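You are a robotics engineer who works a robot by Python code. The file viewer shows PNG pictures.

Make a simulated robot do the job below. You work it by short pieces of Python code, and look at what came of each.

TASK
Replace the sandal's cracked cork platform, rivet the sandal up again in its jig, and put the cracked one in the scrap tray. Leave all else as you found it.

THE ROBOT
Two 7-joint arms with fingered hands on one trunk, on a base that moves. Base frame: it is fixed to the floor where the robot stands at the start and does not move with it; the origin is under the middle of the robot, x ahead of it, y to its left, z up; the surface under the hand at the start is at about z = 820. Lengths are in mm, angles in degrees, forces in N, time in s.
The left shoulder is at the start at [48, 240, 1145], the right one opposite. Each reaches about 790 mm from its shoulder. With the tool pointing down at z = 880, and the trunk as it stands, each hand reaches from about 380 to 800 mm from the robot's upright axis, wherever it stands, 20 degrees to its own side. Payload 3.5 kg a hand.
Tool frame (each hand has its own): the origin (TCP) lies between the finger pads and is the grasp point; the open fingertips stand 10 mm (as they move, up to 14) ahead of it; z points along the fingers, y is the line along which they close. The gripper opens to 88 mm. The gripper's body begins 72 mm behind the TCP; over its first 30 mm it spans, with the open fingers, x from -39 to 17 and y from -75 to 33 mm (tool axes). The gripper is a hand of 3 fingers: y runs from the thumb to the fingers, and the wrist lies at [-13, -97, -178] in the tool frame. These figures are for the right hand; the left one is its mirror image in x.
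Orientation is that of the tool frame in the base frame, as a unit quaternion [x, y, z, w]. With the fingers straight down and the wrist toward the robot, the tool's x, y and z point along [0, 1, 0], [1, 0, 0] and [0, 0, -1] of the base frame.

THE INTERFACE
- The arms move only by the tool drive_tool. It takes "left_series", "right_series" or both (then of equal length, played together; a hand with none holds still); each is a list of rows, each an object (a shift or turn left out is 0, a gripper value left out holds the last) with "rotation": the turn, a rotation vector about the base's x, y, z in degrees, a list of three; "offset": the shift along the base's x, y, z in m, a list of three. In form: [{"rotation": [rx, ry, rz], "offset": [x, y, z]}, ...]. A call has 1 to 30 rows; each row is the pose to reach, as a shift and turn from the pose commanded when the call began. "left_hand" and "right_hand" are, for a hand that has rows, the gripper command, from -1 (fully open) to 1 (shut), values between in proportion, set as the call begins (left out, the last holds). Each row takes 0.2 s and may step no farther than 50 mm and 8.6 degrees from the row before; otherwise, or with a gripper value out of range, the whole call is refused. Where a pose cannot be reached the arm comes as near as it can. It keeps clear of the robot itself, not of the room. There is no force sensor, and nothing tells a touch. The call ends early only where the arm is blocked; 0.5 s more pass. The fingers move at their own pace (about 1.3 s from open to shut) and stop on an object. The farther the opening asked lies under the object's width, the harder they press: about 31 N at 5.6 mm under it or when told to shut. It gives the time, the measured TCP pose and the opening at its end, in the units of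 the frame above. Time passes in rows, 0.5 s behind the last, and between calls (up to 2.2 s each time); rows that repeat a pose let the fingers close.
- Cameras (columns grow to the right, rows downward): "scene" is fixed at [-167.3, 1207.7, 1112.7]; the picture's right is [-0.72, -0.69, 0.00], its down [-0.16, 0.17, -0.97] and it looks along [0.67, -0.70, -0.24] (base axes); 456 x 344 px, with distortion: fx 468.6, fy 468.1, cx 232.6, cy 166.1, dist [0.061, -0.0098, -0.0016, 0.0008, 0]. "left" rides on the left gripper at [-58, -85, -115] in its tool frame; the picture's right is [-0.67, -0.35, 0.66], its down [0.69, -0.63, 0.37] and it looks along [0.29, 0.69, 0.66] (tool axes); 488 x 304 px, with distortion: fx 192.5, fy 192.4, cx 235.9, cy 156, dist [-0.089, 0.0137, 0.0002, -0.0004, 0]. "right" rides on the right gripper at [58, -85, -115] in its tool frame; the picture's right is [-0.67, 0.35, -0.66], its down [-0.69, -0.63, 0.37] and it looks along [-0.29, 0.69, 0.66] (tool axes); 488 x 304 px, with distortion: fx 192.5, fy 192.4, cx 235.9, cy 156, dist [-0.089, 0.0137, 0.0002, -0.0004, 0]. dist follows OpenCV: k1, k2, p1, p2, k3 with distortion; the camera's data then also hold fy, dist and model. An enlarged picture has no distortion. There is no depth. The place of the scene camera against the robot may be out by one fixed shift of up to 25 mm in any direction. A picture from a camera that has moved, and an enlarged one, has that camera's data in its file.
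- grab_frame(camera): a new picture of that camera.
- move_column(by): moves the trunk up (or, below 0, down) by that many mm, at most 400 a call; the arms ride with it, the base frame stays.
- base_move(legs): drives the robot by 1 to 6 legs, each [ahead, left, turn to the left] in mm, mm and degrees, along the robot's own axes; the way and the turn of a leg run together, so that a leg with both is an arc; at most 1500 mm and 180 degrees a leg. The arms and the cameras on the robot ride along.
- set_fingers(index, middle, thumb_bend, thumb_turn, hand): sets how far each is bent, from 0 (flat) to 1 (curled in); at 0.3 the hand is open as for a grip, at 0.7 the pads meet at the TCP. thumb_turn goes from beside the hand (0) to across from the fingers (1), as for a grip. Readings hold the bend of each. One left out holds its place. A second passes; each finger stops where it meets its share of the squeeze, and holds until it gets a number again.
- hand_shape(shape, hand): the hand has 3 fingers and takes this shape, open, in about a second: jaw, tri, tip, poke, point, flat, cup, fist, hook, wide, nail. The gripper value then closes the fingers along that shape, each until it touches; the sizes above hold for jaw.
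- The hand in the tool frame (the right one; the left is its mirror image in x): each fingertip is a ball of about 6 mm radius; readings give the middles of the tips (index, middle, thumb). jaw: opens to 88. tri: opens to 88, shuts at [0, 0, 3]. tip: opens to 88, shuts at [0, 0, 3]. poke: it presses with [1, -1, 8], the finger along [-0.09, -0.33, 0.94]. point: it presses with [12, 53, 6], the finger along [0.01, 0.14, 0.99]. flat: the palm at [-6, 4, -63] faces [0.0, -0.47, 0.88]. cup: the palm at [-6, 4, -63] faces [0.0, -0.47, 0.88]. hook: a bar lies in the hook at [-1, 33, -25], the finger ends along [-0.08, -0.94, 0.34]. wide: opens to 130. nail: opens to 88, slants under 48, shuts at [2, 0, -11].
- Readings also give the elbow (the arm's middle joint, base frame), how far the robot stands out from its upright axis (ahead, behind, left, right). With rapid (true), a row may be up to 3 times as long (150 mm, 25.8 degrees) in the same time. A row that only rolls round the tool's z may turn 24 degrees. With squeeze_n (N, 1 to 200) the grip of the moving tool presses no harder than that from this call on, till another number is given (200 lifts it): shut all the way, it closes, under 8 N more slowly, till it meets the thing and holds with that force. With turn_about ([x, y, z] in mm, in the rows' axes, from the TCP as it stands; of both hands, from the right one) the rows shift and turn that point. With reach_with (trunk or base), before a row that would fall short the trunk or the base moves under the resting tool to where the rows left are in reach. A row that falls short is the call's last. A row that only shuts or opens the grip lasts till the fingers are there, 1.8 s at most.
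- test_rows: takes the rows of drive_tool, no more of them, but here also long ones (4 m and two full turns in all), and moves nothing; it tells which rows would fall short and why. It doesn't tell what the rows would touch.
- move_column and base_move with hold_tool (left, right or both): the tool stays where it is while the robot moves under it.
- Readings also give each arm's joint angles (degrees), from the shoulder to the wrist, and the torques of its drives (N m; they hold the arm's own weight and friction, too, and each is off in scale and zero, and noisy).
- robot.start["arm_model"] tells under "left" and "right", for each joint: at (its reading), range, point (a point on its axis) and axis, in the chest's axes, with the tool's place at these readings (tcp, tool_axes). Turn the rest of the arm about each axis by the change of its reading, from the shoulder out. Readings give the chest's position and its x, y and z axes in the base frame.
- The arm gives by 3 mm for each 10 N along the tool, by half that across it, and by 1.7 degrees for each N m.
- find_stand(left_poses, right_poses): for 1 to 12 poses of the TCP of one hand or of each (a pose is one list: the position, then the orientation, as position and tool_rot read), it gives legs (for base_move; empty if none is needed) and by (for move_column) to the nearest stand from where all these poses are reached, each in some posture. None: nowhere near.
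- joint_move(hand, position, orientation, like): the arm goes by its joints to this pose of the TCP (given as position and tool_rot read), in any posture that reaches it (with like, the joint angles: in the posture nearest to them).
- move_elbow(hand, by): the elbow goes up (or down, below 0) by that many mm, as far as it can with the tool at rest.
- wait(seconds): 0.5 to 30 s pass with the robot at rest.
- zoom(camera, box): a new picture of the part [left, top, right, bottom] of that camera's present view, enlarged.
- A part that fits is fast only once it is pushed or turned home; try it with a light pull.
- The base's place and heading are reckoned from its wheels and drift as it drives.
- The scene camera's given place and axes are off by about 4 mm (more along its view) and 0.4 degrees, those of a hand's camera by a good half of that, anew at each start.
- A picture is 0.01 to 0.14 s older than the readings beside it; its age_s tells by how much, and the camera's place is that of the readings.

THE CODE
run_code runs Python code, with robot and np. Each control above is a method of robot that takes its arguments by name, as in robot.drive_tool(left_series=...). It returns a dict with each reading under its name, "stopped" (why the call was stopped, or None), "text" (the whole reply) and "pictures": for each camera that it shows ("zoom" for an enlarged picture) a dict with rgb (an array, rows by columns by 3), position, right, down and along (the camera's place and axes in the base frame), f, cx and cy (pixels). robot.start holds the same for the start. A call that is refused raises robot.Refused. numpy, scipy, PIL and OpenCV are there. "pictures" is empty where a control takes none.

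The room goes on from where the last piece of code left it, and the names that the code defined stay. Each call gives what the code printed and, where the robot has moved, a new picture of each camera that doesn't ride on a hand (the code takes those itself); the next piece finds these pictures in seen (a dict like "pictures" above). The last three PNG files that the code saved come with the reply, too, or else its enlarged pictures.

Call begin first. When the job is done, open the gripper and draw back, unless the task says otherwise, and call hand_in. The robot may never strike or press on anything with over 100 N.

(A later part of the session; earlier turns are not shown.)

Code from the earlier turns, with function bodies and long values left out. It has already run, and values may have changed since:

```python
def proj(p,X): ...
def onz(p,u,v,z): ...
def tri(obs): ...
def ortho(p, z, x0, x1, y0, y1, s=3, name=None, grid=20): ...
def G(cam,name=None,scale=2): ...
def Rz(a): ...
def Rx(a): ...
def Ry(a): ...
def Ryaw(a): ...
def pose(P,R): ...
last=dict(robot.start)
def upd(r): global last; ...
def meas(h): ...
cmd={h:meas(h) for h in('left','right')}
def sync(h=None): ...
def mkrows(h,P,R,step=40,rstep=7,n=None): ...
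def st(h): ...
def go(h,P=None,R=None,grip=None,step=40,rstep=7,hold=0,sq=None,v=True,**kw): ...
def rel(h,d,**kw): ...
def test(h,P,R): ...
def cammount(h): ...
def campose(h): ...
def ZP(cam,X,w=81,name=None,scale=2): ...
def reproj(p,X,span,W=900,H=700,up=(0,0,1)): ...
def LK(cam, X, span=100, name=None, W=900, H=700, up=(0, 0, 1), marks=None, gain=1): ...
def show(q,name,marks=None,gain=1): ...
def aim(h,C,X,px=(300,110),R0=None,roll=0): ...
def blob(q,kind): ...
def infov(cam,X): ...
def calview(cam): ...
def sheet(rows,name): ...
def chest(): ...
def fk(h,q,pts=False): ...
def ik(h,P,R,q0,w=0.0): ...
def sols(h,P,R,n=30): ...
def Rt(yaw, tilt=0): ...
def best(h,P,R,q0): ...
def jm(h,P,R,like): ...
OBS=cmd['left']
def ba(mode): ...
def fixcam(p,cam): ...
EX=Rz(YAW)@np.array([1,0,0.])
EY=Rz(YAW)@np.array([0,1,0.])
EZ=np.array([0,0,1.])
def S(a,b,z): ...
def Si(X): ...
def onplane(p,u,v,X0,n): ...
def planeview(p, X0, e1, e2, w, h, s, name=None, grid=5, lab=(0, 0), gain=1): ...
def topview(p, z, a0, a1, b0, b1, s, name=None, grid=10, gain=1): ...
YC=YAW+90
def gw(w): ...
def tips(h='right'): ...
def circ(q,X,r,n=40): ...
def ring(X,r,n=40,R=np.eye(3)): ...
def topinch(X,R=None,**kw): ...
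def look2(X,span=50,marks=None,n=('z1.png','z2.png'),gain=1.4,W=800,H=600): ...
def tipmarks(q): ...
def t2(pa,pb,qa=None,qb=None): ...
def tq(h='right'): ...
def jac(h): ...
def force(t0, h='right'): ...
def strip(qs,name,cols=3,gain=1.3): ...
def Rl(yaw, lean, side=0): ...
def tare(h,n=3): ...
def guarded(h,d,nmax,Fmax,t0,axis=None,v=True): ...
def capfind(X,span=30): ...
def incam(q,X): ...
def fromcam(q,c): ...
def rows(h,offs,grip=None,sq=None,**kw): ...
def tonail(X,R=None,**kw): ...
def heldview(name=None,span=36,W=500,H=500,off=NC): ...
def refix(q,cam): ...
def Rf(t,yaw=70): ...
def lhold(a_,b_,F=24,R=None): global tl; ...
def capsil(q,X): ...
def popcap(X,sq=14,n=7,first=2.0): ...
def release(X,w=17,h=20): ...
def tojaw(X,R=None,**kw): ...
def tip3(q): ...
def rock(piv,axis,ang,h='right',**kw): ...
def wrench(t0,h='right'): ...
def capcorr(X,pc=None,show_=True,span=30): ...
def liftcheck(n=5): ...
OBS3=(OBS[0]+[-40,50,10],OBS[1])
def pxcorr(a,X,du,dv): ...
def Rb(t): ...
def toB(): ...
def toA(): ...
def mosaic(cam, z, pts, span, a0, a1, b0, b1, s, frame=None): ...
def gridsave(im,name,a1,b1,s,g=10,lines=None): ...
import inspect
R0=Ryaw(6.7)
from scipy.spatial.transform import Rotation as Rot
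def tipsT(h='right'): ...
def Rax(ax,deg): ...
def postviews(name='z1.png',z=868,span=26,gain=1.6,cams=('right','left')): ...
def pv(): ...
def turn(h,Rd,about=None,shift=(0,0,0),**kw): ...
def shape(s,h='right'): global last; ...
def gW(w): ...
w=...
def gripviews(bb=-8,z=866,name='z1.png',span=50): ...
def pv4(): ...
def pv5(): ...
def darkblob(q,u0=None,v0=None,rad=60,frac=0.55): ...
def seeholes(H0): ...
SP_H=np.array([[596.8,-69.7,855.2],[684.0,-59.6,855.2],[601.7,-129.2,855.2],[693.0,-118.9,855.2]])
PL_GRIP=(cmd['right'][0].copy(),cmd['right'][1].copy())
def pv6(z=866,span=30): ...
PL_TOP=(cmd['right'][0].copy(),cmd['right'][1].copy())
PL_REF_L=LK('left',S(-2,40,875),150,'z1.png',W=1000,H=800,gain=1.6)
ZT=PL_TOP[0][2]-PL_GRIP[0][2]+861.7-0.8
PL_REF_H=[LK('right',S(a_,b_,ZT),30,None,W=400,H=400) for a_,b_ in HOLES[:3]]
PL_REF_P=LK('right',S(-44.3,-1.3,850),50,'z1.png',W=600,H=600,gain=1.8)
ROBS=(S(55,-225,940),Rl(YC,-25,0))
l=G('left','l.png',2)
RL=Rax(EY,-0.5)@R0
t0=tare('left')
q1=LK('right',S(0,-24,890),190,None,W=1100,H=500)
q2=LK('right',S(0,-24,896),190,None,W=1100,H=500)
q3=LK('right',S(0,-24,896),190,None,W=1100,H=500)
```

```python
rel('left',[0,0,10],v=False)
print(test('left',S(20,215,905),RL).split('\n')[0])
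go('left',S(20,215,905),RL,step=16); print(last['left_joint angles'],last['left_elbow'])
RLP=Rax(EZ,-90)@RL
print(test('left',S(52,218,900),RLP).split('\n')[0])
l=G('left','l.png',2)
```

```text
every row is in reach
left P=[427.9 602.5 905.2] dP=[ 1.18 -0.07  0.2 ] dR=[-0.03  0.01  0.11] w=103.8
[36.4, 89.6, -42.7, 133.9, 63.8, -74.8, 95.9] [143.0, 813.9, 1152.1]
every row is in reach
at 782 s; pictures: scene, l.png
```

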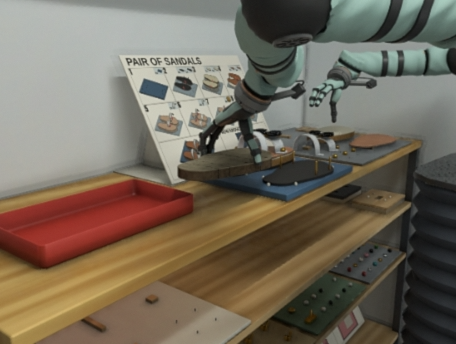

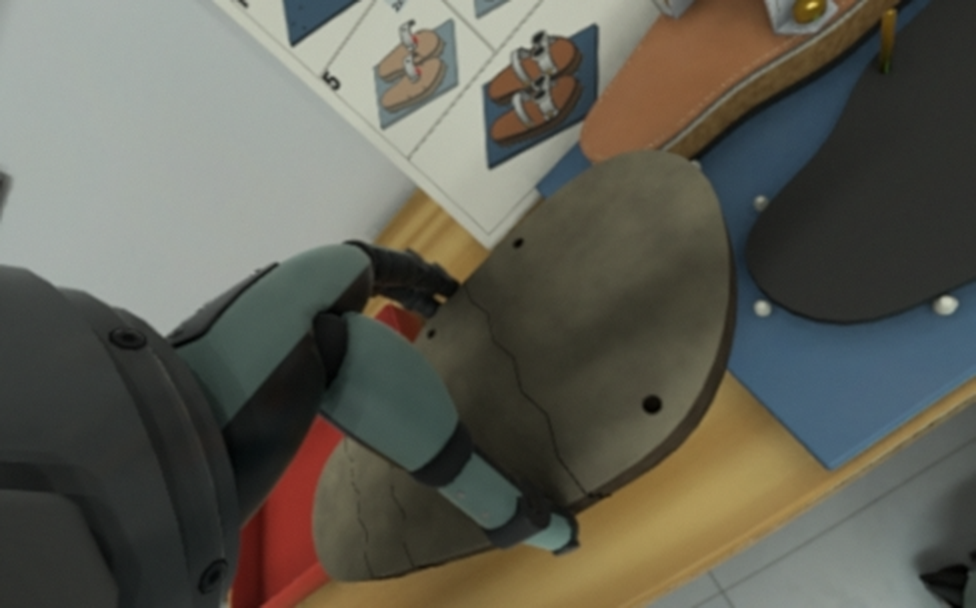

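```python
go('left',S(46,215,895),RLP,step=16,rstep=4); print(last['left_joint angles'],last['left_elbow'])
go('left',S(46,215,865),RLP,step=12)
l=G('left','l.png',2)
q=LK('scene',S(46,215,850),380,'z2.png',W=1000,H=500,gain=1.4)
q=LK('right',S(46,215,850),330,'z1.png',W=1000,H=500,gain=1.4)
```

```text
left P=[453.2 604.1 895.9] dP=[ 0.66 -1.51  0.9 ] dR=[-0.2   0.13 -0.05] w=104.1
[44.2, 79.9, -43.3, 96.7, 139.9, -75.7, -47.3] [180.6, 798.2, 1118.2]
left P=[453.3 603.5 865.8] dP=[ 0.76 -2.11  0.8 ] dR=[ 0.16 -0.08  0.07] w=104.1
at 788 s; pictures: scene, l.png, z2.png, z1.png
```

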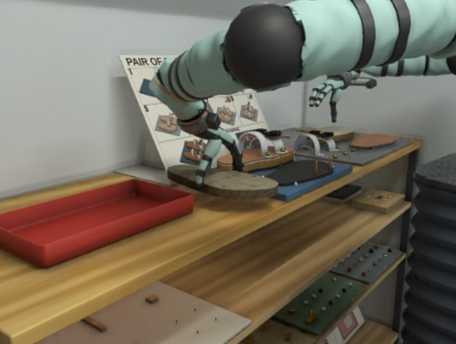

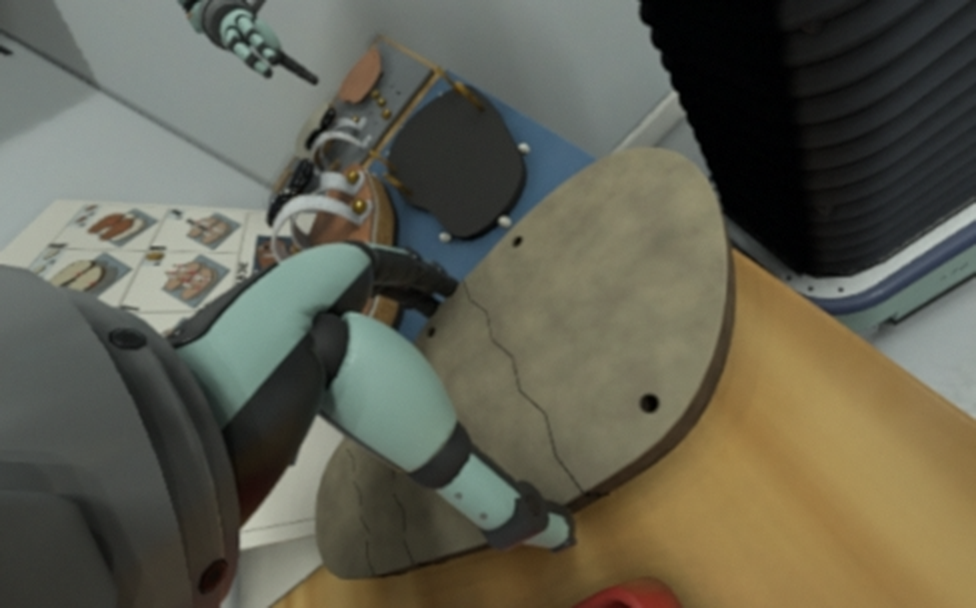

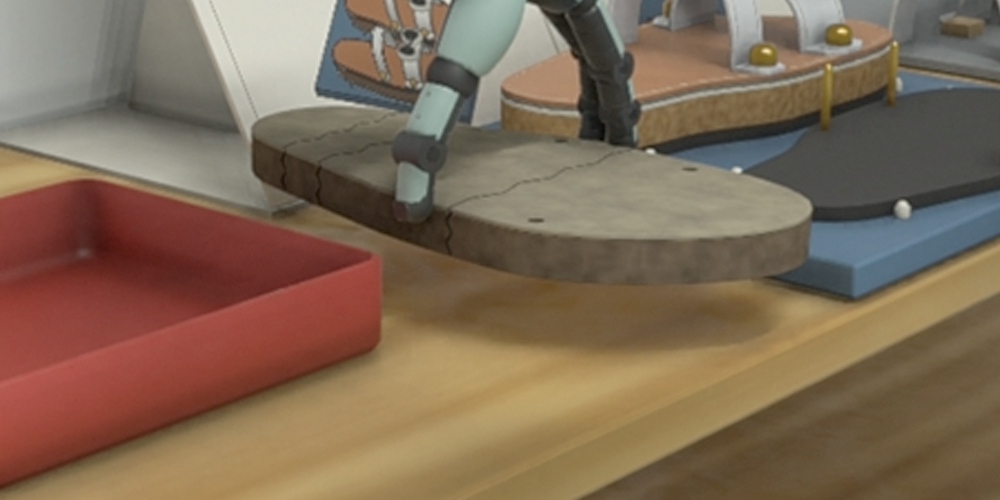

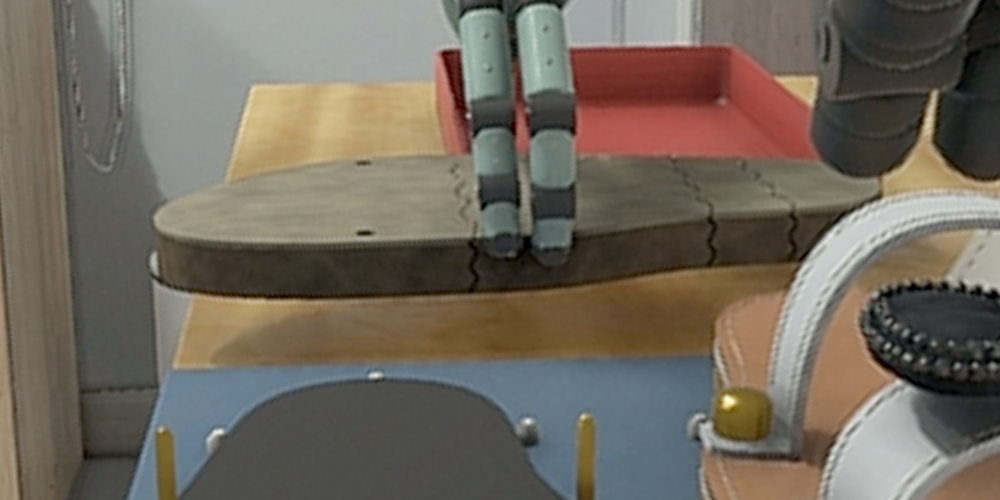

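```python
go('left',S(46,217,846),RLP,step=8,v=False)
t0=tare('left')
for z in [842,839,837,835.5,834,832.5,831,829.5]:
    go('left',S(46,217,z),RLP,v=False); f=force(t0,'left'); print(z,f.round(1))
    if f[2]>2.5: break
q=LK('scene',S(46,215,840),380,'z2.png',W=1000,H=500,gain=1.4)
q=LK('right',S(46,215,840),330,'z1.png',W=1000,H=500,gain=1.4)
```

```text
842 [-0.3  0.   0.2]
839 [-0.2  0.3  0.7]
837 [-0.2  0.5  0.9]
835.5 [-0.3  0.4  1.2]
834 [ 0.9 -0.4  1.2]
832.5 [0.5 0.9 3.9]
at 793 s; pictures: scene, z2.png, z1.png
```

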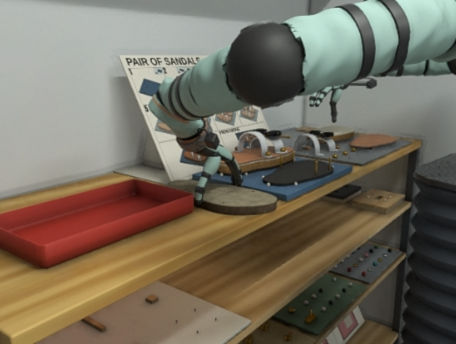

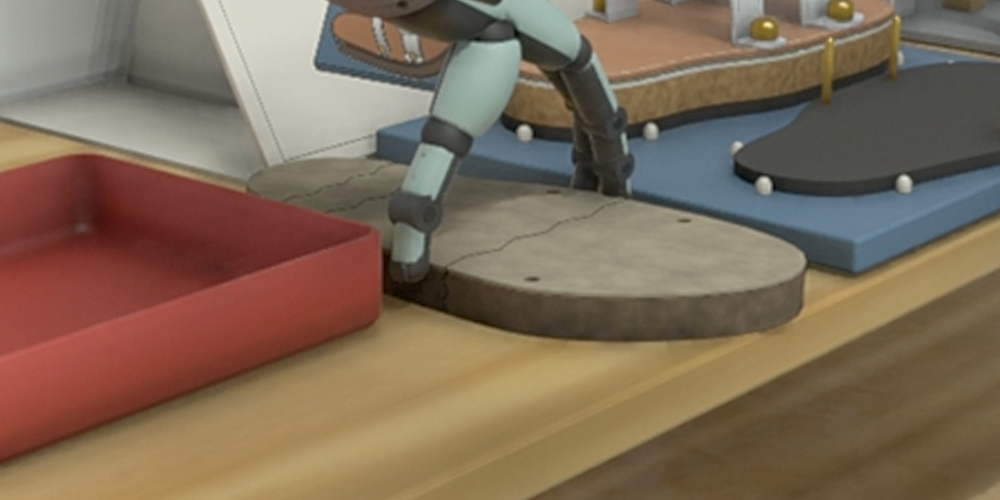

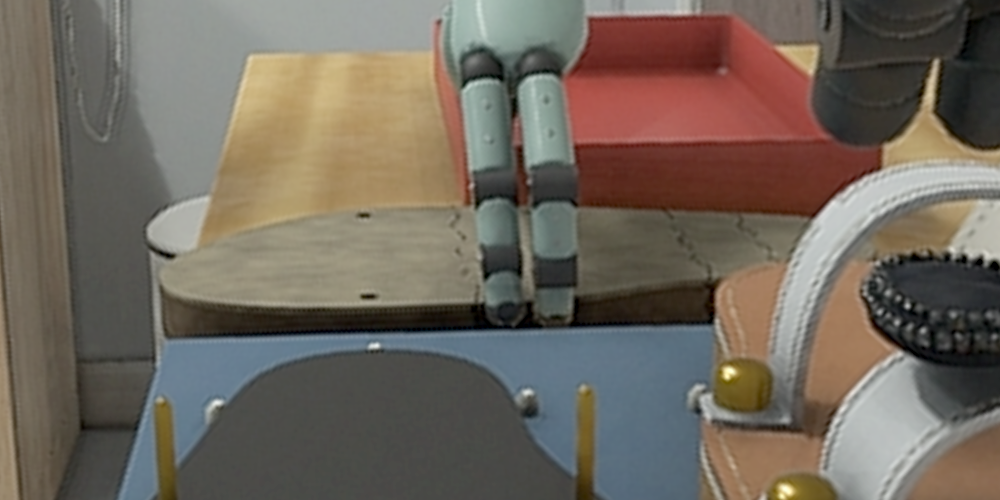

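```python
rel('left',[0,0,0.8],v=False)
CR_PARK=(cmd['left'][0].copy(),cmd['left'][1].copy())
go('left',grip=1,sq=3,hold=2,v=False)
go('left',grip=gW(111),sq=6,hold=3)
CR_REF=G('left')
rel('left',[0,0,15],step=8,v=False)
rel('left',[0,0,110],step=30)
r_=shape('poke','left')
print(test('left',OBS3[0]+[0,0,30],OBS3[1]).split('\n')[0])
go('left',OBS3[0]+[0,0,30],OBS3[1],step=30)
print(last['left_joint angles'],last['left_gripper_width'])
print(test('left',*OBS).split('\n')[0])
```

```text
left P=[453.2 605.7 833.7] dP=[ 0.89 -1.89  0.4 ] dR=[ 0.05 -0.08  0.18] w=111.2
left P=[452.6 606.1 958.7] dP=[ 0.29 -1.49  0.4 ] dR=[ 0.05 -0.2   0.18] w=111.3
every row is in reach
left P=[462.2 584.5 975.8] dP=[ 1.43 -1.87  0.51] dR=[ 0.06 -0.07 -0.02] w=0.1
[16.9, 63.7, -2.2, 93.8, 162.0, -80.1, -72.5] 0.1
every row is in reach
at 802 s; pictures: scene
```

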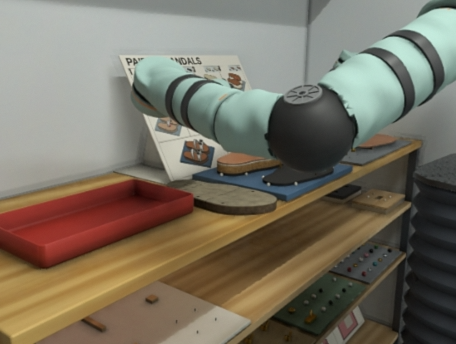

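```python
go('left',*OBS,step=25)
SPM=(SP_H[0]+SP_H[1])/2
RG=PL_GRIP[1]
Pg=SPM-0.15*EX-0.75*EY; Pg[2]=848.7
go('right',np.array([530,100,970.]),R0,step=30,v=False)
go('right',Pg+[0,0,90],RG,grip=gW(114),sq=8,step=30); print(last['right_elbow'])
go('right',Pg+[0,0,18],RG,step=20); print(last['right_elbow'])
r=G('right','r.png',2)
q=LK('left',Pg+[0,0,10],170,'z2.png',W=1000,H=500,gain=1.5)
```

```text
left P=[503.7 533.7 935.6] dP=[ 2.93 -2.67  0.31] dR=[ 0.09  0.06 -0.06] w=0.1
right P=[641.5 -64.8 939. ] dP=[1.16 0.61 0.3 ] dR=[ 0.07  0.16 -0.15] w=112.9
[271.9, -177.6, 1160.2]
right P=[640.  -64.7 867.3] dP=[-0.34  0.71  0.6 ] dR=[-0.    0.08 -0.15] w=112.9
[280.3, -171.5, 1131.9]
at 809 s; pictures: scene, r.png, z2.png
```

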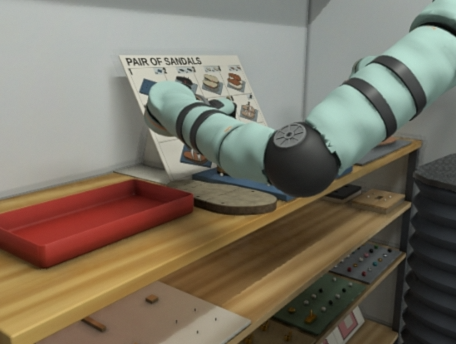

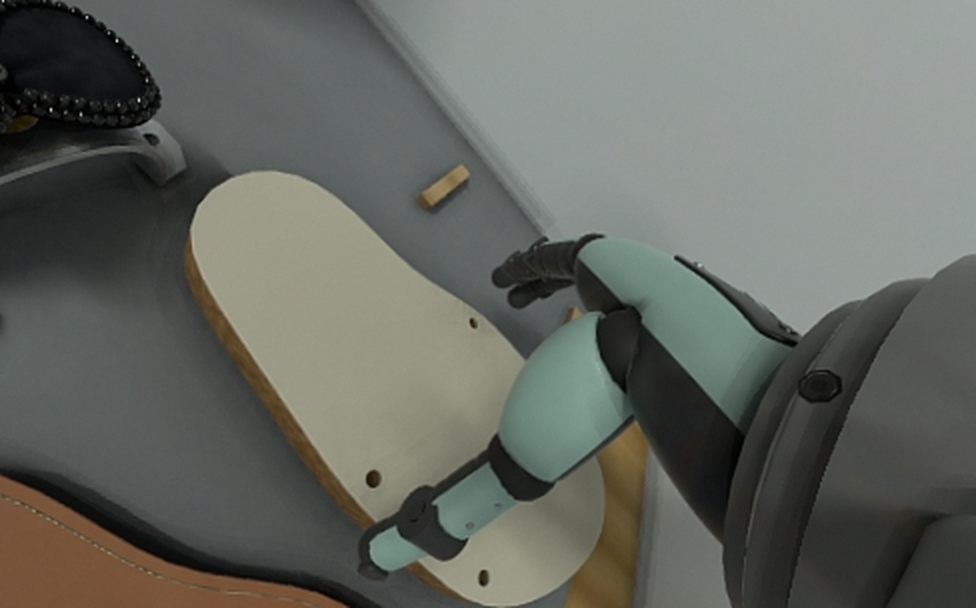

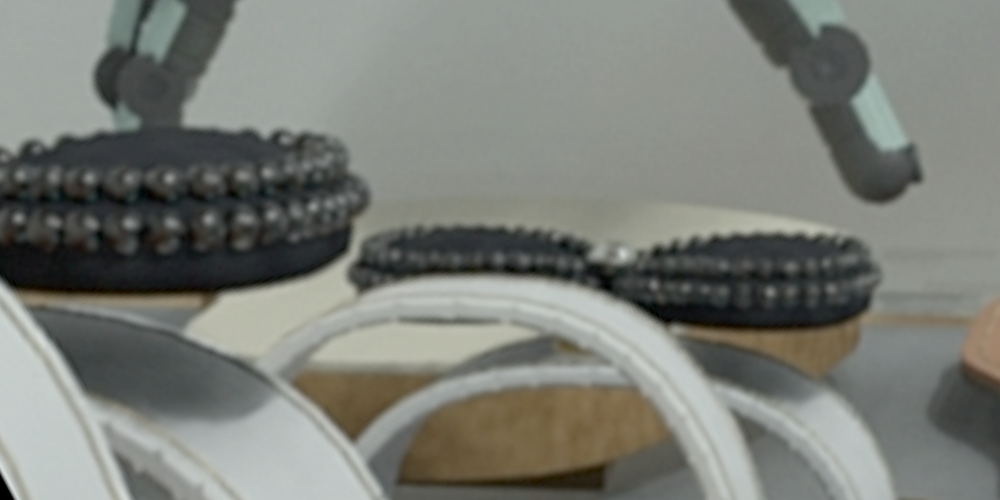

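```python
import cv2
from scipy.optimize import least_squares
from scipy import ndimage as ni
def holefit(q,z,u0=None,v0=None,rad=90,R_=2.8,draw=None):
    """centre of a hole's top rim from its camera-near boundary; returns 3D point on plane z"""
    rgb=q['rgb'].astype(float); g=ni.gaussian_filter(rgb.mean(2),1.0); H,W=g.shape
    u0=W/2 if u0 is None else u0; v0=H/2 if v0 is None else v0
    yy,xx=np.mgrid[:H,:W]; m=(xx-u0)**2+(yy-v0)**2<rad**2
    sm=ni.gaussian_filter(rgb,(1.5,1.5,0)); red=(sm[...,0]-sm[...,2])/(sm.sum(2)+10)
    bg=np.percentile(g[m],70)
    dark=(g<0.62*bg)&m&(red>0.06)
    lab,n=ni.label(ni.binary_opening(dark,iterations=2))
    if n==0: return None
    k=1+np.argmax([(lab==i+1).sum() for i in range(n)]); mm=ni.binary_fill_holes(lab==k)
    cu,cv=xx[mm].mean(),yy[mm].mean()
    pts=[]
    for an in np.radians(np.arange(-12,193,5)):
        rr=np.arange(0,70,0.25); us=cu+rr*np.cos(an); vs=cv+rr*np.sin(an)
        prof=ni.map_coordinates(g,[vs,us],order=1); ins=ni.map_coordinates(mm.astype(float),[vs,us],order=1)
        j=np.argmax(ins<0.5)
        if j<8 or j+36>=len(rr): continue
        lo=prof[max(j-20,0)]; hi=prof[j+32]
        if hi<0.8*bg: continue
        seg=prof[max(j-20,0):j+32]; t=(lo+hi)/2; jj=np.argmax(seg>t)+max(j-20,0)
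        pts.append((us[jj],vs[jj]))
    P=np.array([onz(q,u,v,z)[:2] for u,v in pts])
    f=least_squares(lambda c: np.linalg.norm(P-c,axis=1)-R_,P.mean(0),loss='soft_l1',f_scale=0.05)
    f2=least_squares(lambda c: np.linalg.norm(P-c[:2],axis=1)-c[2],[*f.x,R_],loss='soft_l1',f_scale=0.05)
    X=np.array([*f.x,z]); q['_pts']=pts; q['_r']=f2.x[2]
    return X
def camdir(q,X):
    p=q['src'] if 'src' in q else q
    return X
print(PL_REF_H[0].keys(), PL_REF_H[0]['src'].keys())
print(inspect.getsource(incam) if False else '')
refX=[holefit(q,ZT) for q in PL_REF_H]
print([ (Si(x).round(2),round(q['_r'],2),len(q['_pts'])) for x,q in zip(refX,PL_REF_H)])
cur=[LK('right',SP_H[i],30,None,W=400,H=400) for i in range(3)]
curX=[holefit(q,855.2) for q in cur]
print([ (x.round(2),round(q['_r'],2),len(q['_pts'])) for x,q in zip(curX,cur)])
def drawfits(qs,Xs,name):
    ims=[]
    for q,X in zip(qs,Xs):
        im=np.clip(q['rgb']*1.3,0,255).astype(np.uint8).copy()
        for u,v in q.get('_pts',[]): cv2.circle(im,(int(round(u)),int(round(v))),1,(0,255,0),-1)
        if X is not None:
            for an in np.linspace(0,2*np.pi,24,endpoint=False):
                u,v=proj(q,X+2.8*np.array([np.cos(an),np.sin(an),0]))[:2]; cv2.circle(im,(int(round(u)),int(round(v))),1,(255,0,0),-1)
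        ims.append(im)
    rows_=[np.hstack(ims[i:i+3]) for i in range(0,len(ims),3)]
    from PIL import Image
    Image.fromarray(np.vstack(rows_)).save(name)
drawfits(PL_REF_H+cur,refX+curX,'z1.png')
for x,q in zip(refX,PL_REF_H): print(incam(q,x).round(2))
```

```text
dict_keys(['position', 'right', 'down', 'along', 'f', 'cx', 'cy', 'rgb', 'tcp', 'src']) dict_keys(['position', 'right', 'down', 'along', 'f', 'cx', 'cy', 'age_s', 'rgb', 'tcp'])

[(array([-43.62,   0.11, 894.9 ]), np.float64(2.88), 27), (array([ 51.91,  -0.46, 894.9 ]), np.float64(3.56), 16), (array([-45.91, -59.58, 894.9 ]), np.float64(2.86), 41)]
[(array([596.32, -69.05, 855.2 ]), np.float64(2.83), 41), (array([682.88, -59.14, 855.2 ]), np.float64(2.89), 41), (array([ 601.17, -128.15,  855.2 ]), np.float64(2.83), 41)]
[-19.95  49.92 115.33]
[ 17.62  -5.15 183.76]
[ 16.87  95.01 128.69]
at 809 s; pictures: z1.png
```

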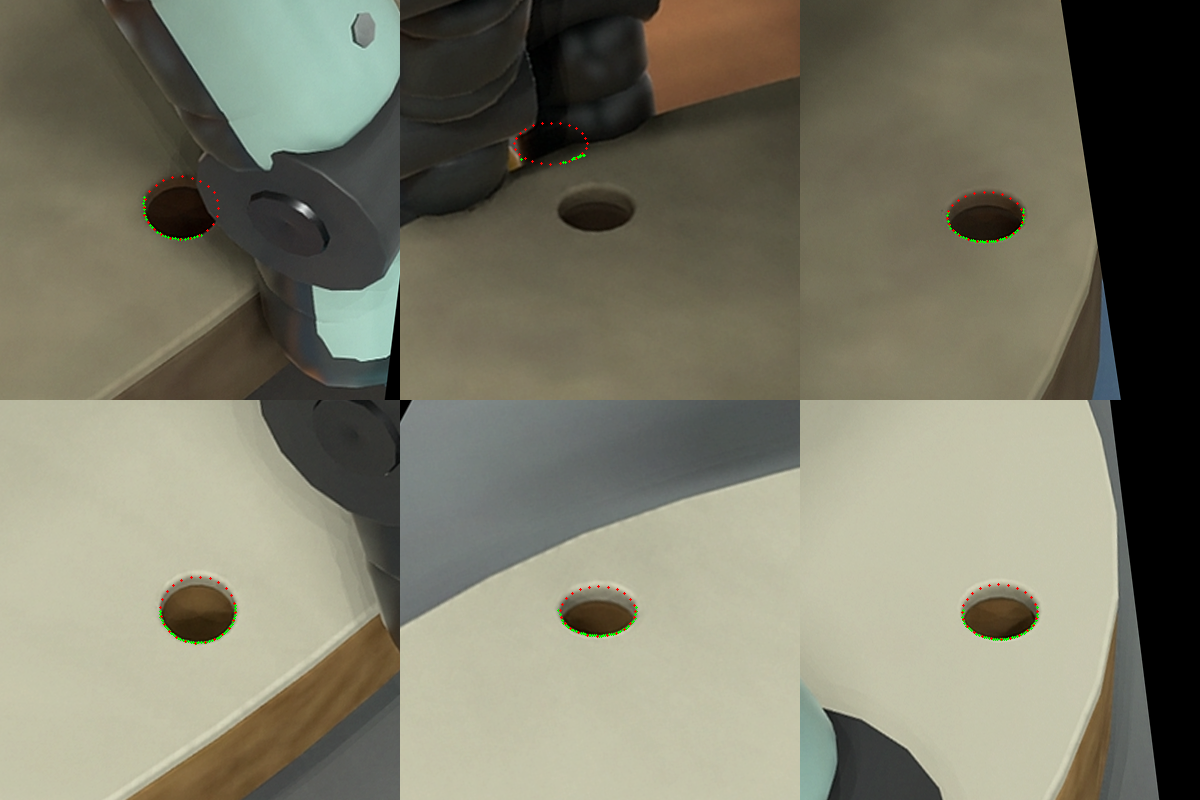

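```python
refX[1]=holefit(PL_REF_H[1],ZT,197,212,rad=47)
print(Si(refX[1]).round(2),PL_REF_H[1]['_r'])
g_=G('right'); Pm,Rm=meas('right')
# camera frame -> tool frame
O_=fromcam(g_,np.zeros(3)); A_=np.array([fromcam(g_,e)-O_ for e in np.eye(3)]).T
RTC=Rm.T@A_; PTC=Rm.T@(O_-Pm); print(PTC.round(2)); print(RTC.round(3))
MODEL=np.array([[-44,0,0],[44,0,0],[-46,-60,0],[46,-60,0.]])
def pose3(qs,Xs,idx=(0,1,2)):
    C=np.array([incam(q,x) for q,x in zip(qs,Xs)]); d0=np.linalg.norm(C,axis=1); U=C/d0[:,None]
    M=MODEL[list(idx)]
    def res(d):
        P=U*d[:,None]
        return [np.linalg.norm(P[i]-P[j])-np.linalg.norm(M[i]-M[j]) for i in range(len(M)) for j in range(i)]
    d=least_squares(res,d0).x; P=(RTC@(U*d[:,None]).T).T+PTC
    Rr,_=Rot.align_vectors(P-P.mean(0),M-M.mean(0)); Rr=Rr.as_matrix()
    return P.mean(0)-Rr@M.mean(0),Rr      # platform origin and axes in the tool frame
def inworld(po,PR):
    return PR[0]+PR[1]@po[0],PR[1]@po[1]
def desc(w):
    RS=np.array([EX,EY,EZ]).T
    return Si(w[0]).round(2),np.degrees(Rot.from_matrix(RS.T@w[1]).as_rotvec()).round(2)
PO_REF=pose3(PL_REF_H,refX); print('ref in tool',PO_REF[0].round(2)); print('ref world',desc(inworld(PO_REF,PL_TOP)))
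po=pose3(cur,curX); w=inworld(po,cmd['right']); print('spare',w[0].round(2),desc(w))
```

```text
[ 42.71  -0.47 894.9 ] 2.907010932743562
Traceback (most recent call last):
  File "code188", line 5, in <module>
    O_=fromcam(g_,np.zeros(3)); A_=np.array([fromcam(g_,e)-O_ for e in np.eye(3)]).T
  File "code42", line 7, in fromcam
    def fromcam(q,c): s=q['src']; return s['position']+camR(s).T@c
                        ~^^^^^^^
KeyError: 'src'
at 809 s; pictures: none, as the robot has not moved
```

```python
g_=cur[0]; Pm,Rm=meas('right')
O_=fromcam(g_,np.zeros(3)); A_=np.array([fromcam(g_,e)-O_ for e in np.eye(3)]).T
RTC=Rm.T@A_; PTC=Rm.T@(O_-Pm); print(PTC.round(2)); print(RTC.round(3))
MODEL=np.array([[-44,0,0],[44,0,0],[-46,-60,0],[46,-60,0.]])
def pose3(qs,Xs,idx=(0,1,2)):
    C=np.array([incam(q,x) for q,x in zip(qs,Xs)]); d0=np.linalg.norm(C,axis=1); U=C/d0[:,None]
    M=MODEL[list(idx)]
    def res(d):
        P=U*d[:,None]
        return [np.linalg.norm(P[i]-P[j])-np.linalg.norm(M[i]-M[j]) for i in range(len(M)) for j in range(i)]
    d=least_squares(res,d0).x; P=(RTC@(U*d[:,None]).T).T+PTC
    Rr,_=Rot.align_vectors(P-P.mean(0),M-M.mean(0)); Rr=Rr.as_matrix()
    return P.mean(0)-Rr@M.mean(0),Rr
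def inworld(po,PR):
    return PR[0]+PR[1]@po[0],PR[1]@po[1]
def desc(w):
    RS=np.array([EX,EY,EZ]).T
    return Si(w[0]).round(2),np.degrees(Rot.from_matrix(RS.T@w[1]).as_rotvec()).round(2)
PO_REF=pose3(PL_REF_H,refX); print('ref in tool',PO_REF[0].round(2)); print('ref world',desc(inworld(PO_REF,PL_TOP)))
po=pose3(cur,curX); w=inworld(po,cmd['right']); print('spare',w[0].round(2),desc(w))
```

```text
[  55.94  -84.91 -113.48]
[[-0.67 -0.68 -0.29]
 [ 0.34 -0.63  0.7 ]
 [-0.66  0.37  0.66]]
ref in tool [-2.    1.4  -4.29]
ref world (array([  1.21,  -2.76, 893.52]), array([-0.3 , -0.04, -0.45]))
spare [641.04 -65.27 853.11] (array([ 154.93, -473.29,  853.11]), array([-0.05, -0.23,  0.04]))
at 809 s; pictures: none, as the robot has not moved
```

```python
Pg=w[0]-RG@np.array([-2.0,1.4,-5.6]); print(Pg.round(1))
go('right',Pg+[0,0,8],RG,grip=gW(111),sq=8,v=False)
t0=tare('right')
for dz in [4,0]:
    go('right',Pg+[0,0,dz],RG,v=False); print(force(t0).round(1))
go('right',grip=1,sq=8,hold=6,v=False)
go('right',grip=1,sq=15,hold=3); print(force(t0).round(1),last['right_fingertips'])
def platpose(po0=None,name='z1.png'):
    po0=PO_REF if po0 is None else po0
    w0=inworld(po0,meas('right'))
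    Hs=[w0[0]+w0[1]@m for m in MODEL[:3]]
    qs=[LK('right',h_,30,None,W=400,H=400) for h_ in Hs]
    Xs=[holefit(q,h_[2],rad=rr) for q,h_,rr in zip(qs,Hs,(90,55,120))]
    drawfits(qs,Xs,name)
    po=pose3(qs,Xs)
    d=po[0]-PO_REF[0]; dr=np.degrees(Rot.from_matrix(po[1]@PO_REF[1].T).as_rotvec())
    print('in tool vs ref',d.round(2),dr.round(2),'radii',[round(q['_r'],2) for q in qs])
    return po
po=platpose()
rel('right',[0,0,6],step=3); print(force(t0).round(1),last['right_fingertips'])
po=platpose(po,'z2.png')
```

```text
[639.3 -63.6 847.5]
[-0.3  0.2  0.8]
[-0.1 -0.1  0.1]
right P=[639.3 -63.3 849.1] dP=[-0.03  0.26  1.6 ] dR=[-0.08 -0.01 -0.08] w=102.3
[2.6 0.8 2.1] [[5.2, 54.3, -0.9], [-8.7, 56.8, -1.2], [0.0, -57.0, -1.9]]
in tool vs ref [-0.95 -1.23 -0.21] [-0.1  -0.71 -0.47] radii [np.float64(2.89), np.float64(2.94), np.float64(2.9)]
right P=[638.8 -62.7 852.7] dP=[-0.53  0.86 -0.8 ] dR=[-0.08 -0.01 -0.08] w=102.2
[ 0.2 -0.1 -1. ] [[5.2, 54.3, -0.9], [-8.7, 56.8, -1.2], [-1.0, -56.9, -2.1]]
in tool vs ref [-1.34 -1.45  0.26] [-0.17  0.05 -0.71] radii [np.float64(2.88), np.float64(2.91), np.float64(2.86)]
at 816 s; pictures: scene, z1.png, z2.png
```

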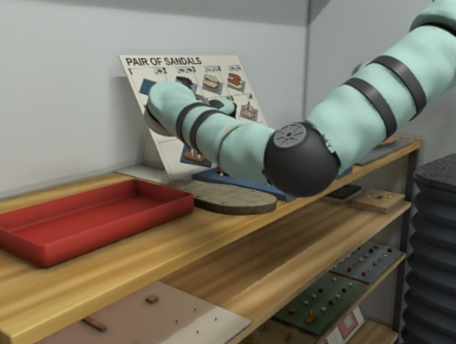

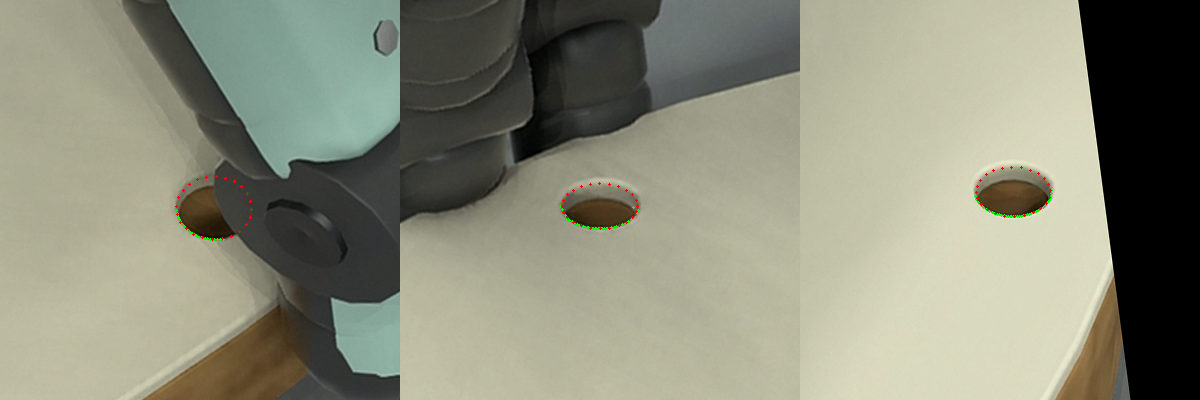

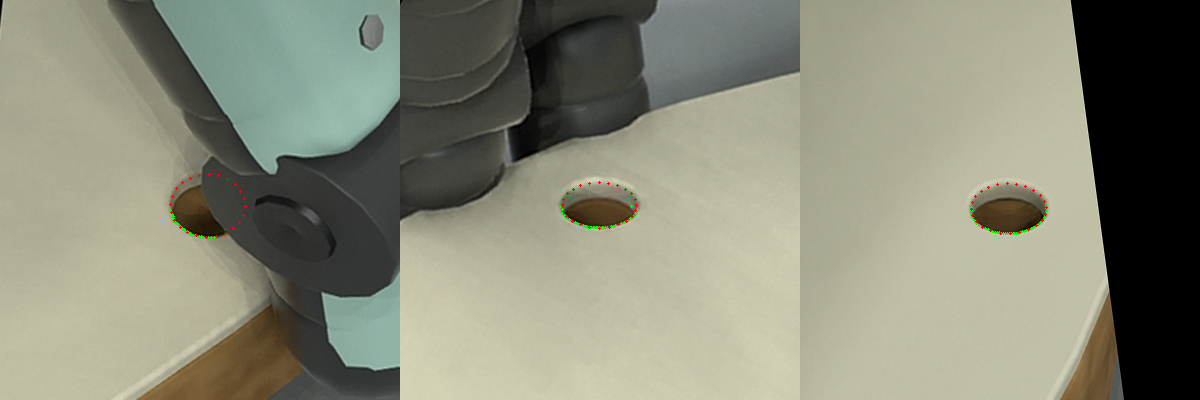

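```python
rel('right',[0,0,10],step=5,v=False)
po=platpose(po,'z2.png')
P=cmd['right'][0].copy(); P[2]=912
go('right',P,step=12,v=False)
go('right',np.array([500,40,912.]),step=14); print(last['right_elbow'])
po=platpose(po,'z2.png')
go('right',S(0,-190,912),step=14,v=False)
go('right',PL_TOP[0]+[0,0,15],PL_TOP[1],step=14); print(last['right_elbow'],last['right_joint angles'])
po=platpose(po,'z2.png')
r=G('right','r.png',2)
```

```text
in tool vs ref [-1.44 -1.39  0.33] [-0.26  0.04 -0.74] radii [np.float64(2.92), np.float64(2.94), np.float64(2.87)]
right P=[499.6  41.7 910.9] dP=[-0.4  1.7 -1.1] dR=[-0.08 -0.01 -0.15] w=100.9
[230.0, -208.2, 1168.3]
in tool vs ref [-1.36 -1.44  1.01] [-0.32  2.36 -0.19] radii [np.float64(3.03), np.float64(3.01), np.float64(2.82)]
right P=[432.1 387.3 903.1] dP=[ 0.34  1.56 -1.09] dR=[0.26 0.21 0.26] w=98.7
[370.8, 75.0, 1117.3] [89.6, 18.0, -81.1, 102.8, 76.2, -105.2, 128.5]
in tool vs ref [-1.38 -1.9   1.5 ] [-0.24  1.86 -0.76] radii [np.float64(2.8), np.float64(2.97), np.float64(2.91)]
at 828 s; pictures: scene, z2.png, r.png
```

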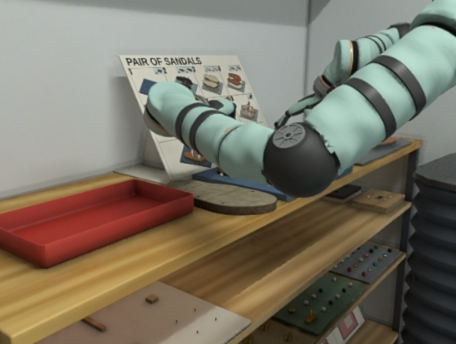

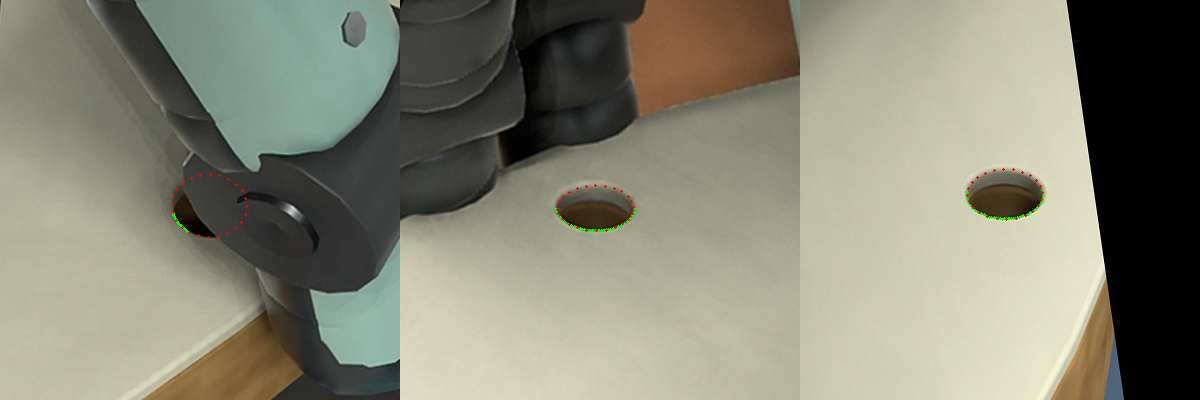

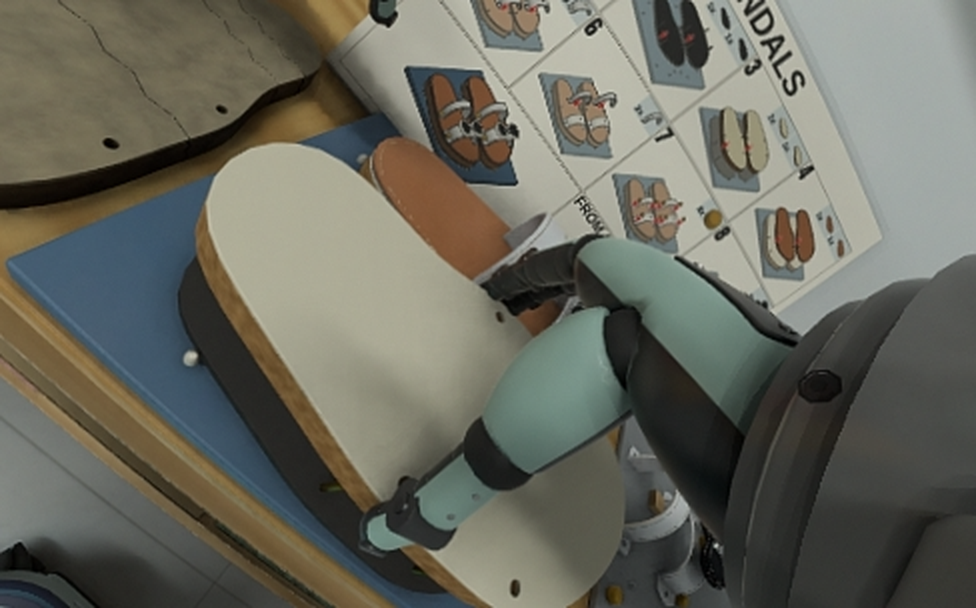

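```python
W_REF=inworld(PO_REF,PL_TOP)
def toolfor(Wp,po):
    R=Wp[1]@po[1].T; return Wp[0]-R@po[0],R
P,R=toolfor(W_REF,po); print(Si(P).round(2))
go('right',P+[0,0,5],R,step=6,v=False)
go('right',P,R,step=6)
r=G('right','r.png',2)
qL=LK('left',S(-2,40,875),150,None,W=1000,H=800)
qP=LK('right',S(-44.3,-1.3,850),50,None,W=600,H=600)
strip([PL_REF_L,qL],'z1.png',cols=2,gain=1.5)
strip([PL_REF_P,qP],'z2.png',cols=2,gain=1.7)
```

```text
[  1.54   0.51 890.57]
right P=[433.3 388.1 890.2] dP=[-0.11  0.71 -0.37] dR=[-0.1  -0.21 -0.03] w=98.7
at 829 s; pictures: scene, r.png, z1.png, z2.png
```

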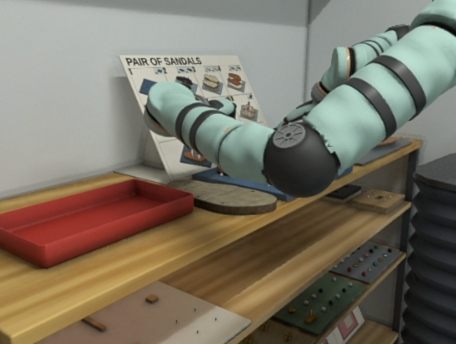

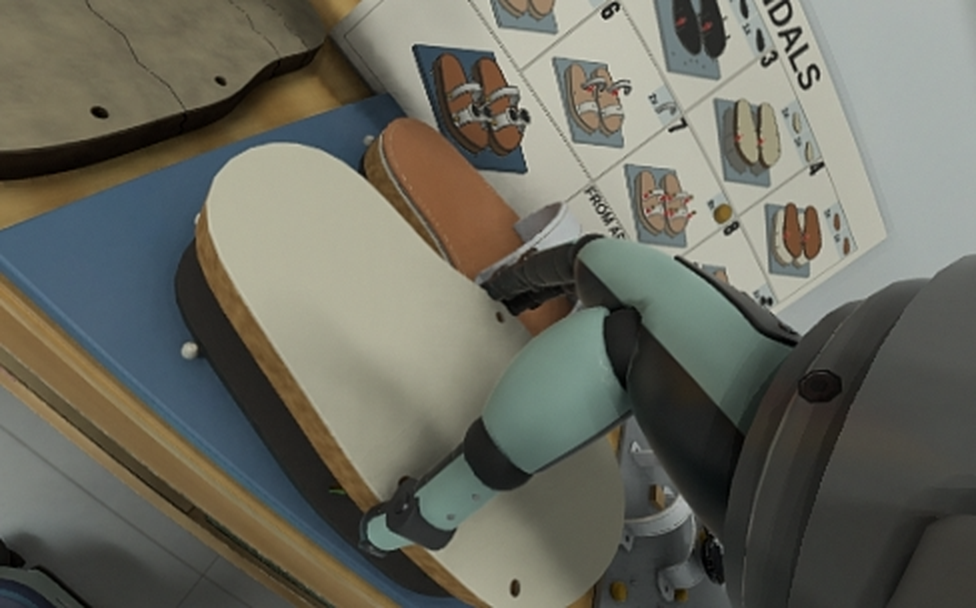

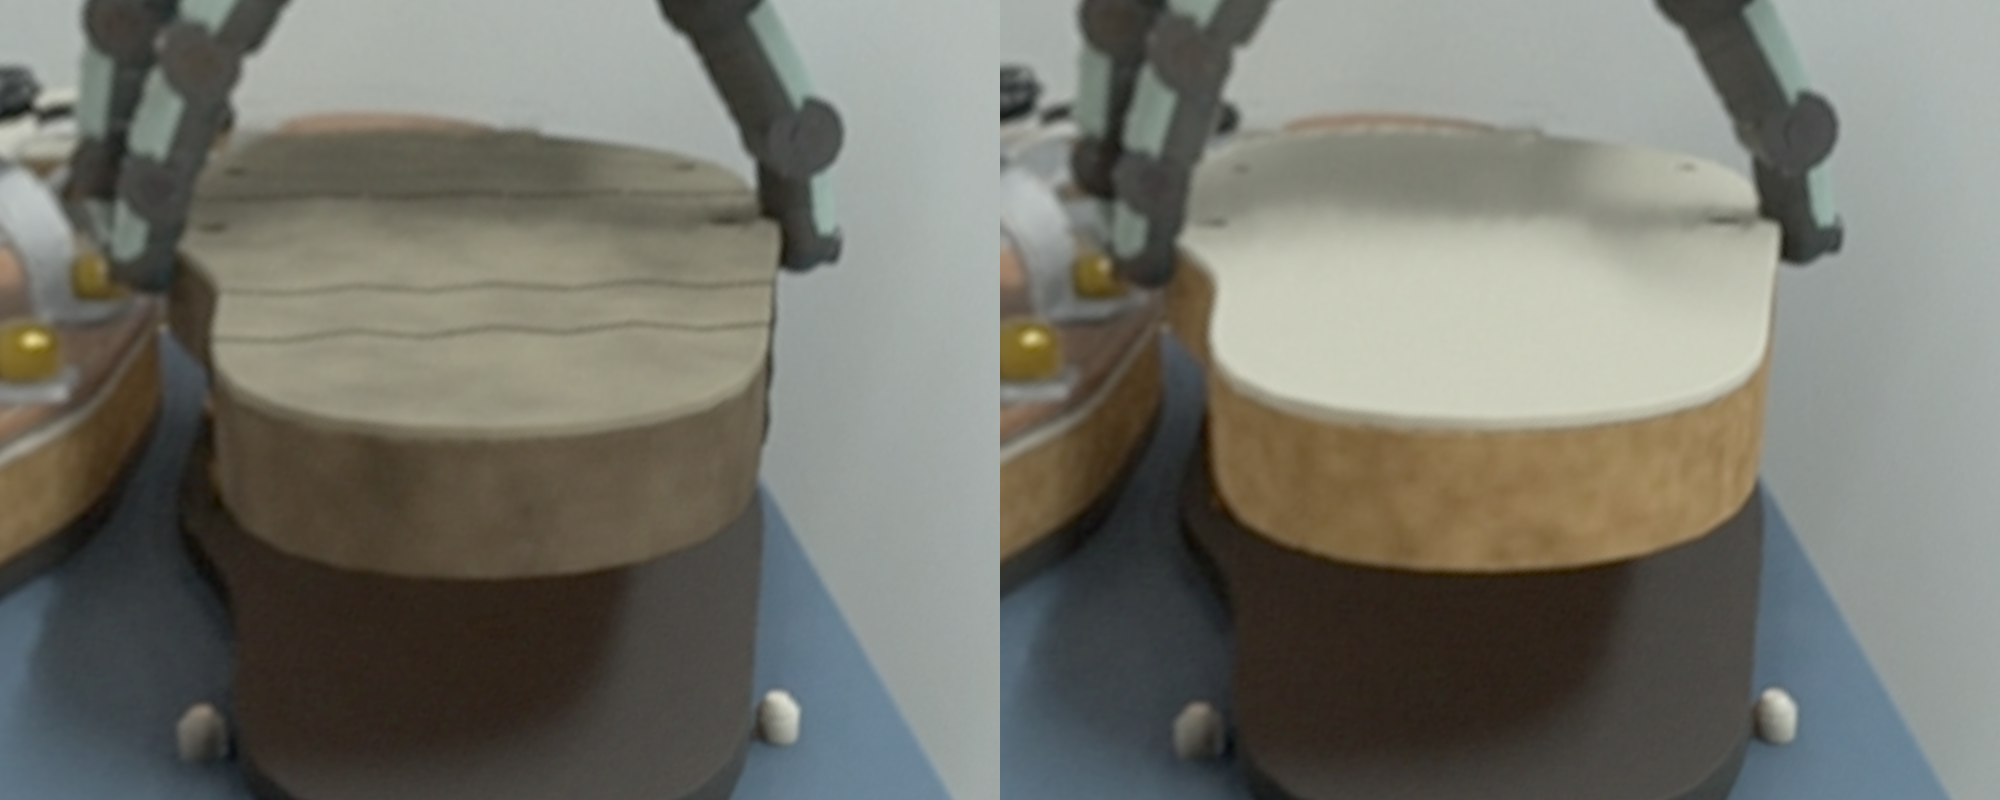

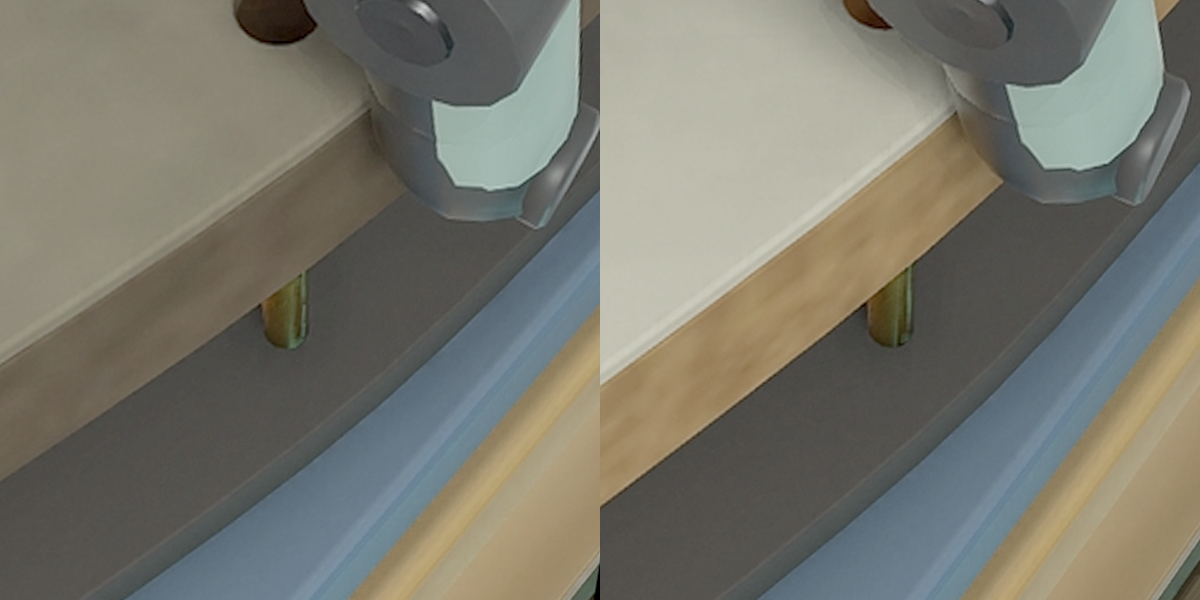

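```python
t0=tare('right')
z0=cmd['right'][0][2]
for i,dz in enumerate([2,1.5,1,1,1,1,1.5,2,2]):
    rel('right',[0,0,-dz],v=False); f=force(t0); print(round(z0-cmd['right'][0][2],1),f.round(1),last['right_gripper_width'])
    if f[2]>2.2: break
q=LK('left',S(-2,40,865),150,'z1.png',W=1000,H=800,gain=1.4)
```

```text
2.0 [ 0.  -0.1  0.4] 98.5
3.5 [-0.3 -0.3  0.5] 98.4
4.5 [-0.5 -0.3  0.8] 98.4
5.5 [-0.7 -0.5  1.1] 98.4
6.5 [-0.2 -0.6  0.4] 98.5
7.5 [-0.3  0.   0.5] 98.4
9.0 [-0.1 -0.1  0.4] 98.4
11.0 [-1.3 -0.8  1.8] 98.4
13.0 [ 0.3 -0.2 -0.1] 98.1
at 835 s; pictures: scene, z1.png
```

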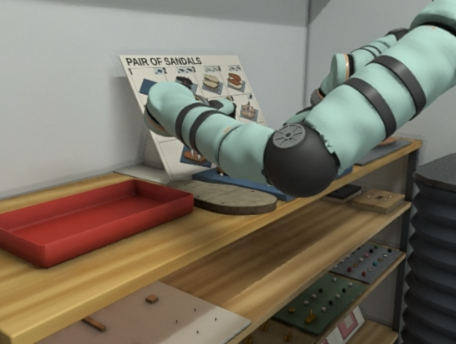

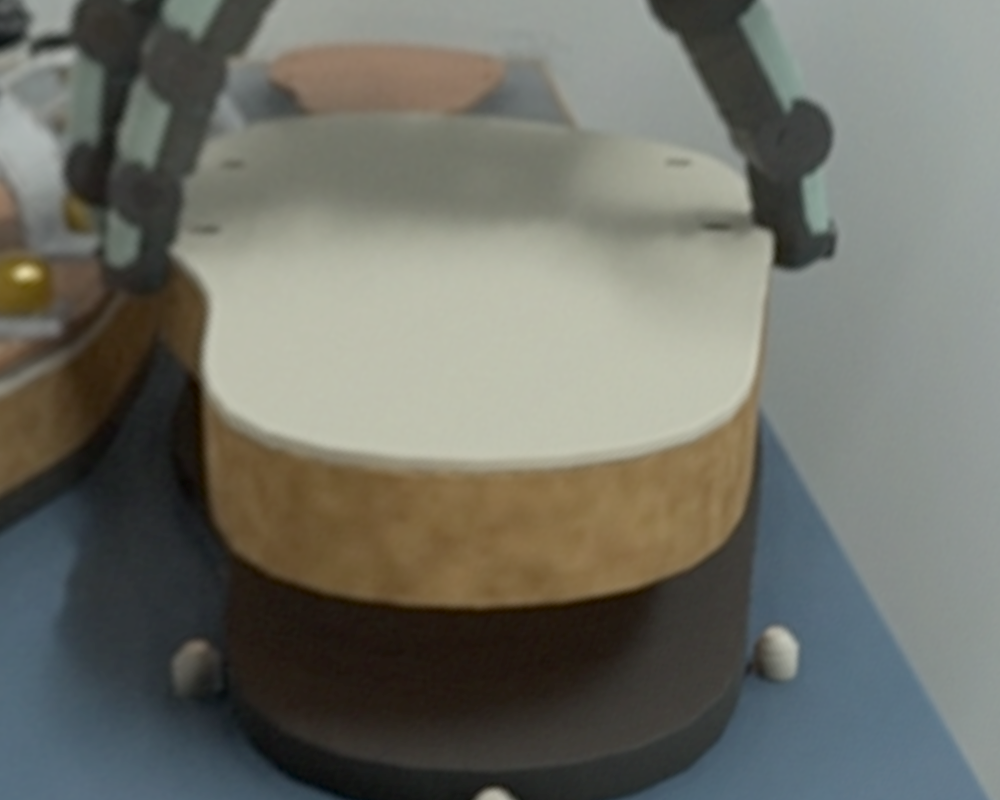

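```python
rel('right',-0.5*EX-0.3*EY,v=False)
for i,dz in enumerate([3,3,3,3,3,2,2,1.5,1,1,1]):
    rel('right',[0,0,-dz],v=False); f=force(t0); print(round(z0-cmd['right'][0][2],1),f.round(1),last['right_gripper_width'])
    if f[2]>3.0: break
q=LK('left',S(-2,40,855),150,'z1.png',W=1000,H=800,gain=1.3)
qs=pv6(866); strip(qs,'z2.png',cols=6,gain=1.3)
```

```text
16.0 [ 0.1 -0.2 -0. ] 98.2
19.0 [-0.9 -0.6  1.5] 97.7
22.0 [-0.8  0.   1.1] 97.7
25.0 [0.7 1.2 0.2] 97.7
28.0 [0.5 1.5 0.6] 97.7
30.0 [0.1 0.9 2. ] 97.7
32.0 [-0.1  0.2  0.5] 97.7
33.5 [0.7 1.  1.7] 97.7
34.5 [-2.   0.9  4.5] 98.1
at 841 s; pictures: scene, z1.png, z2.png
```

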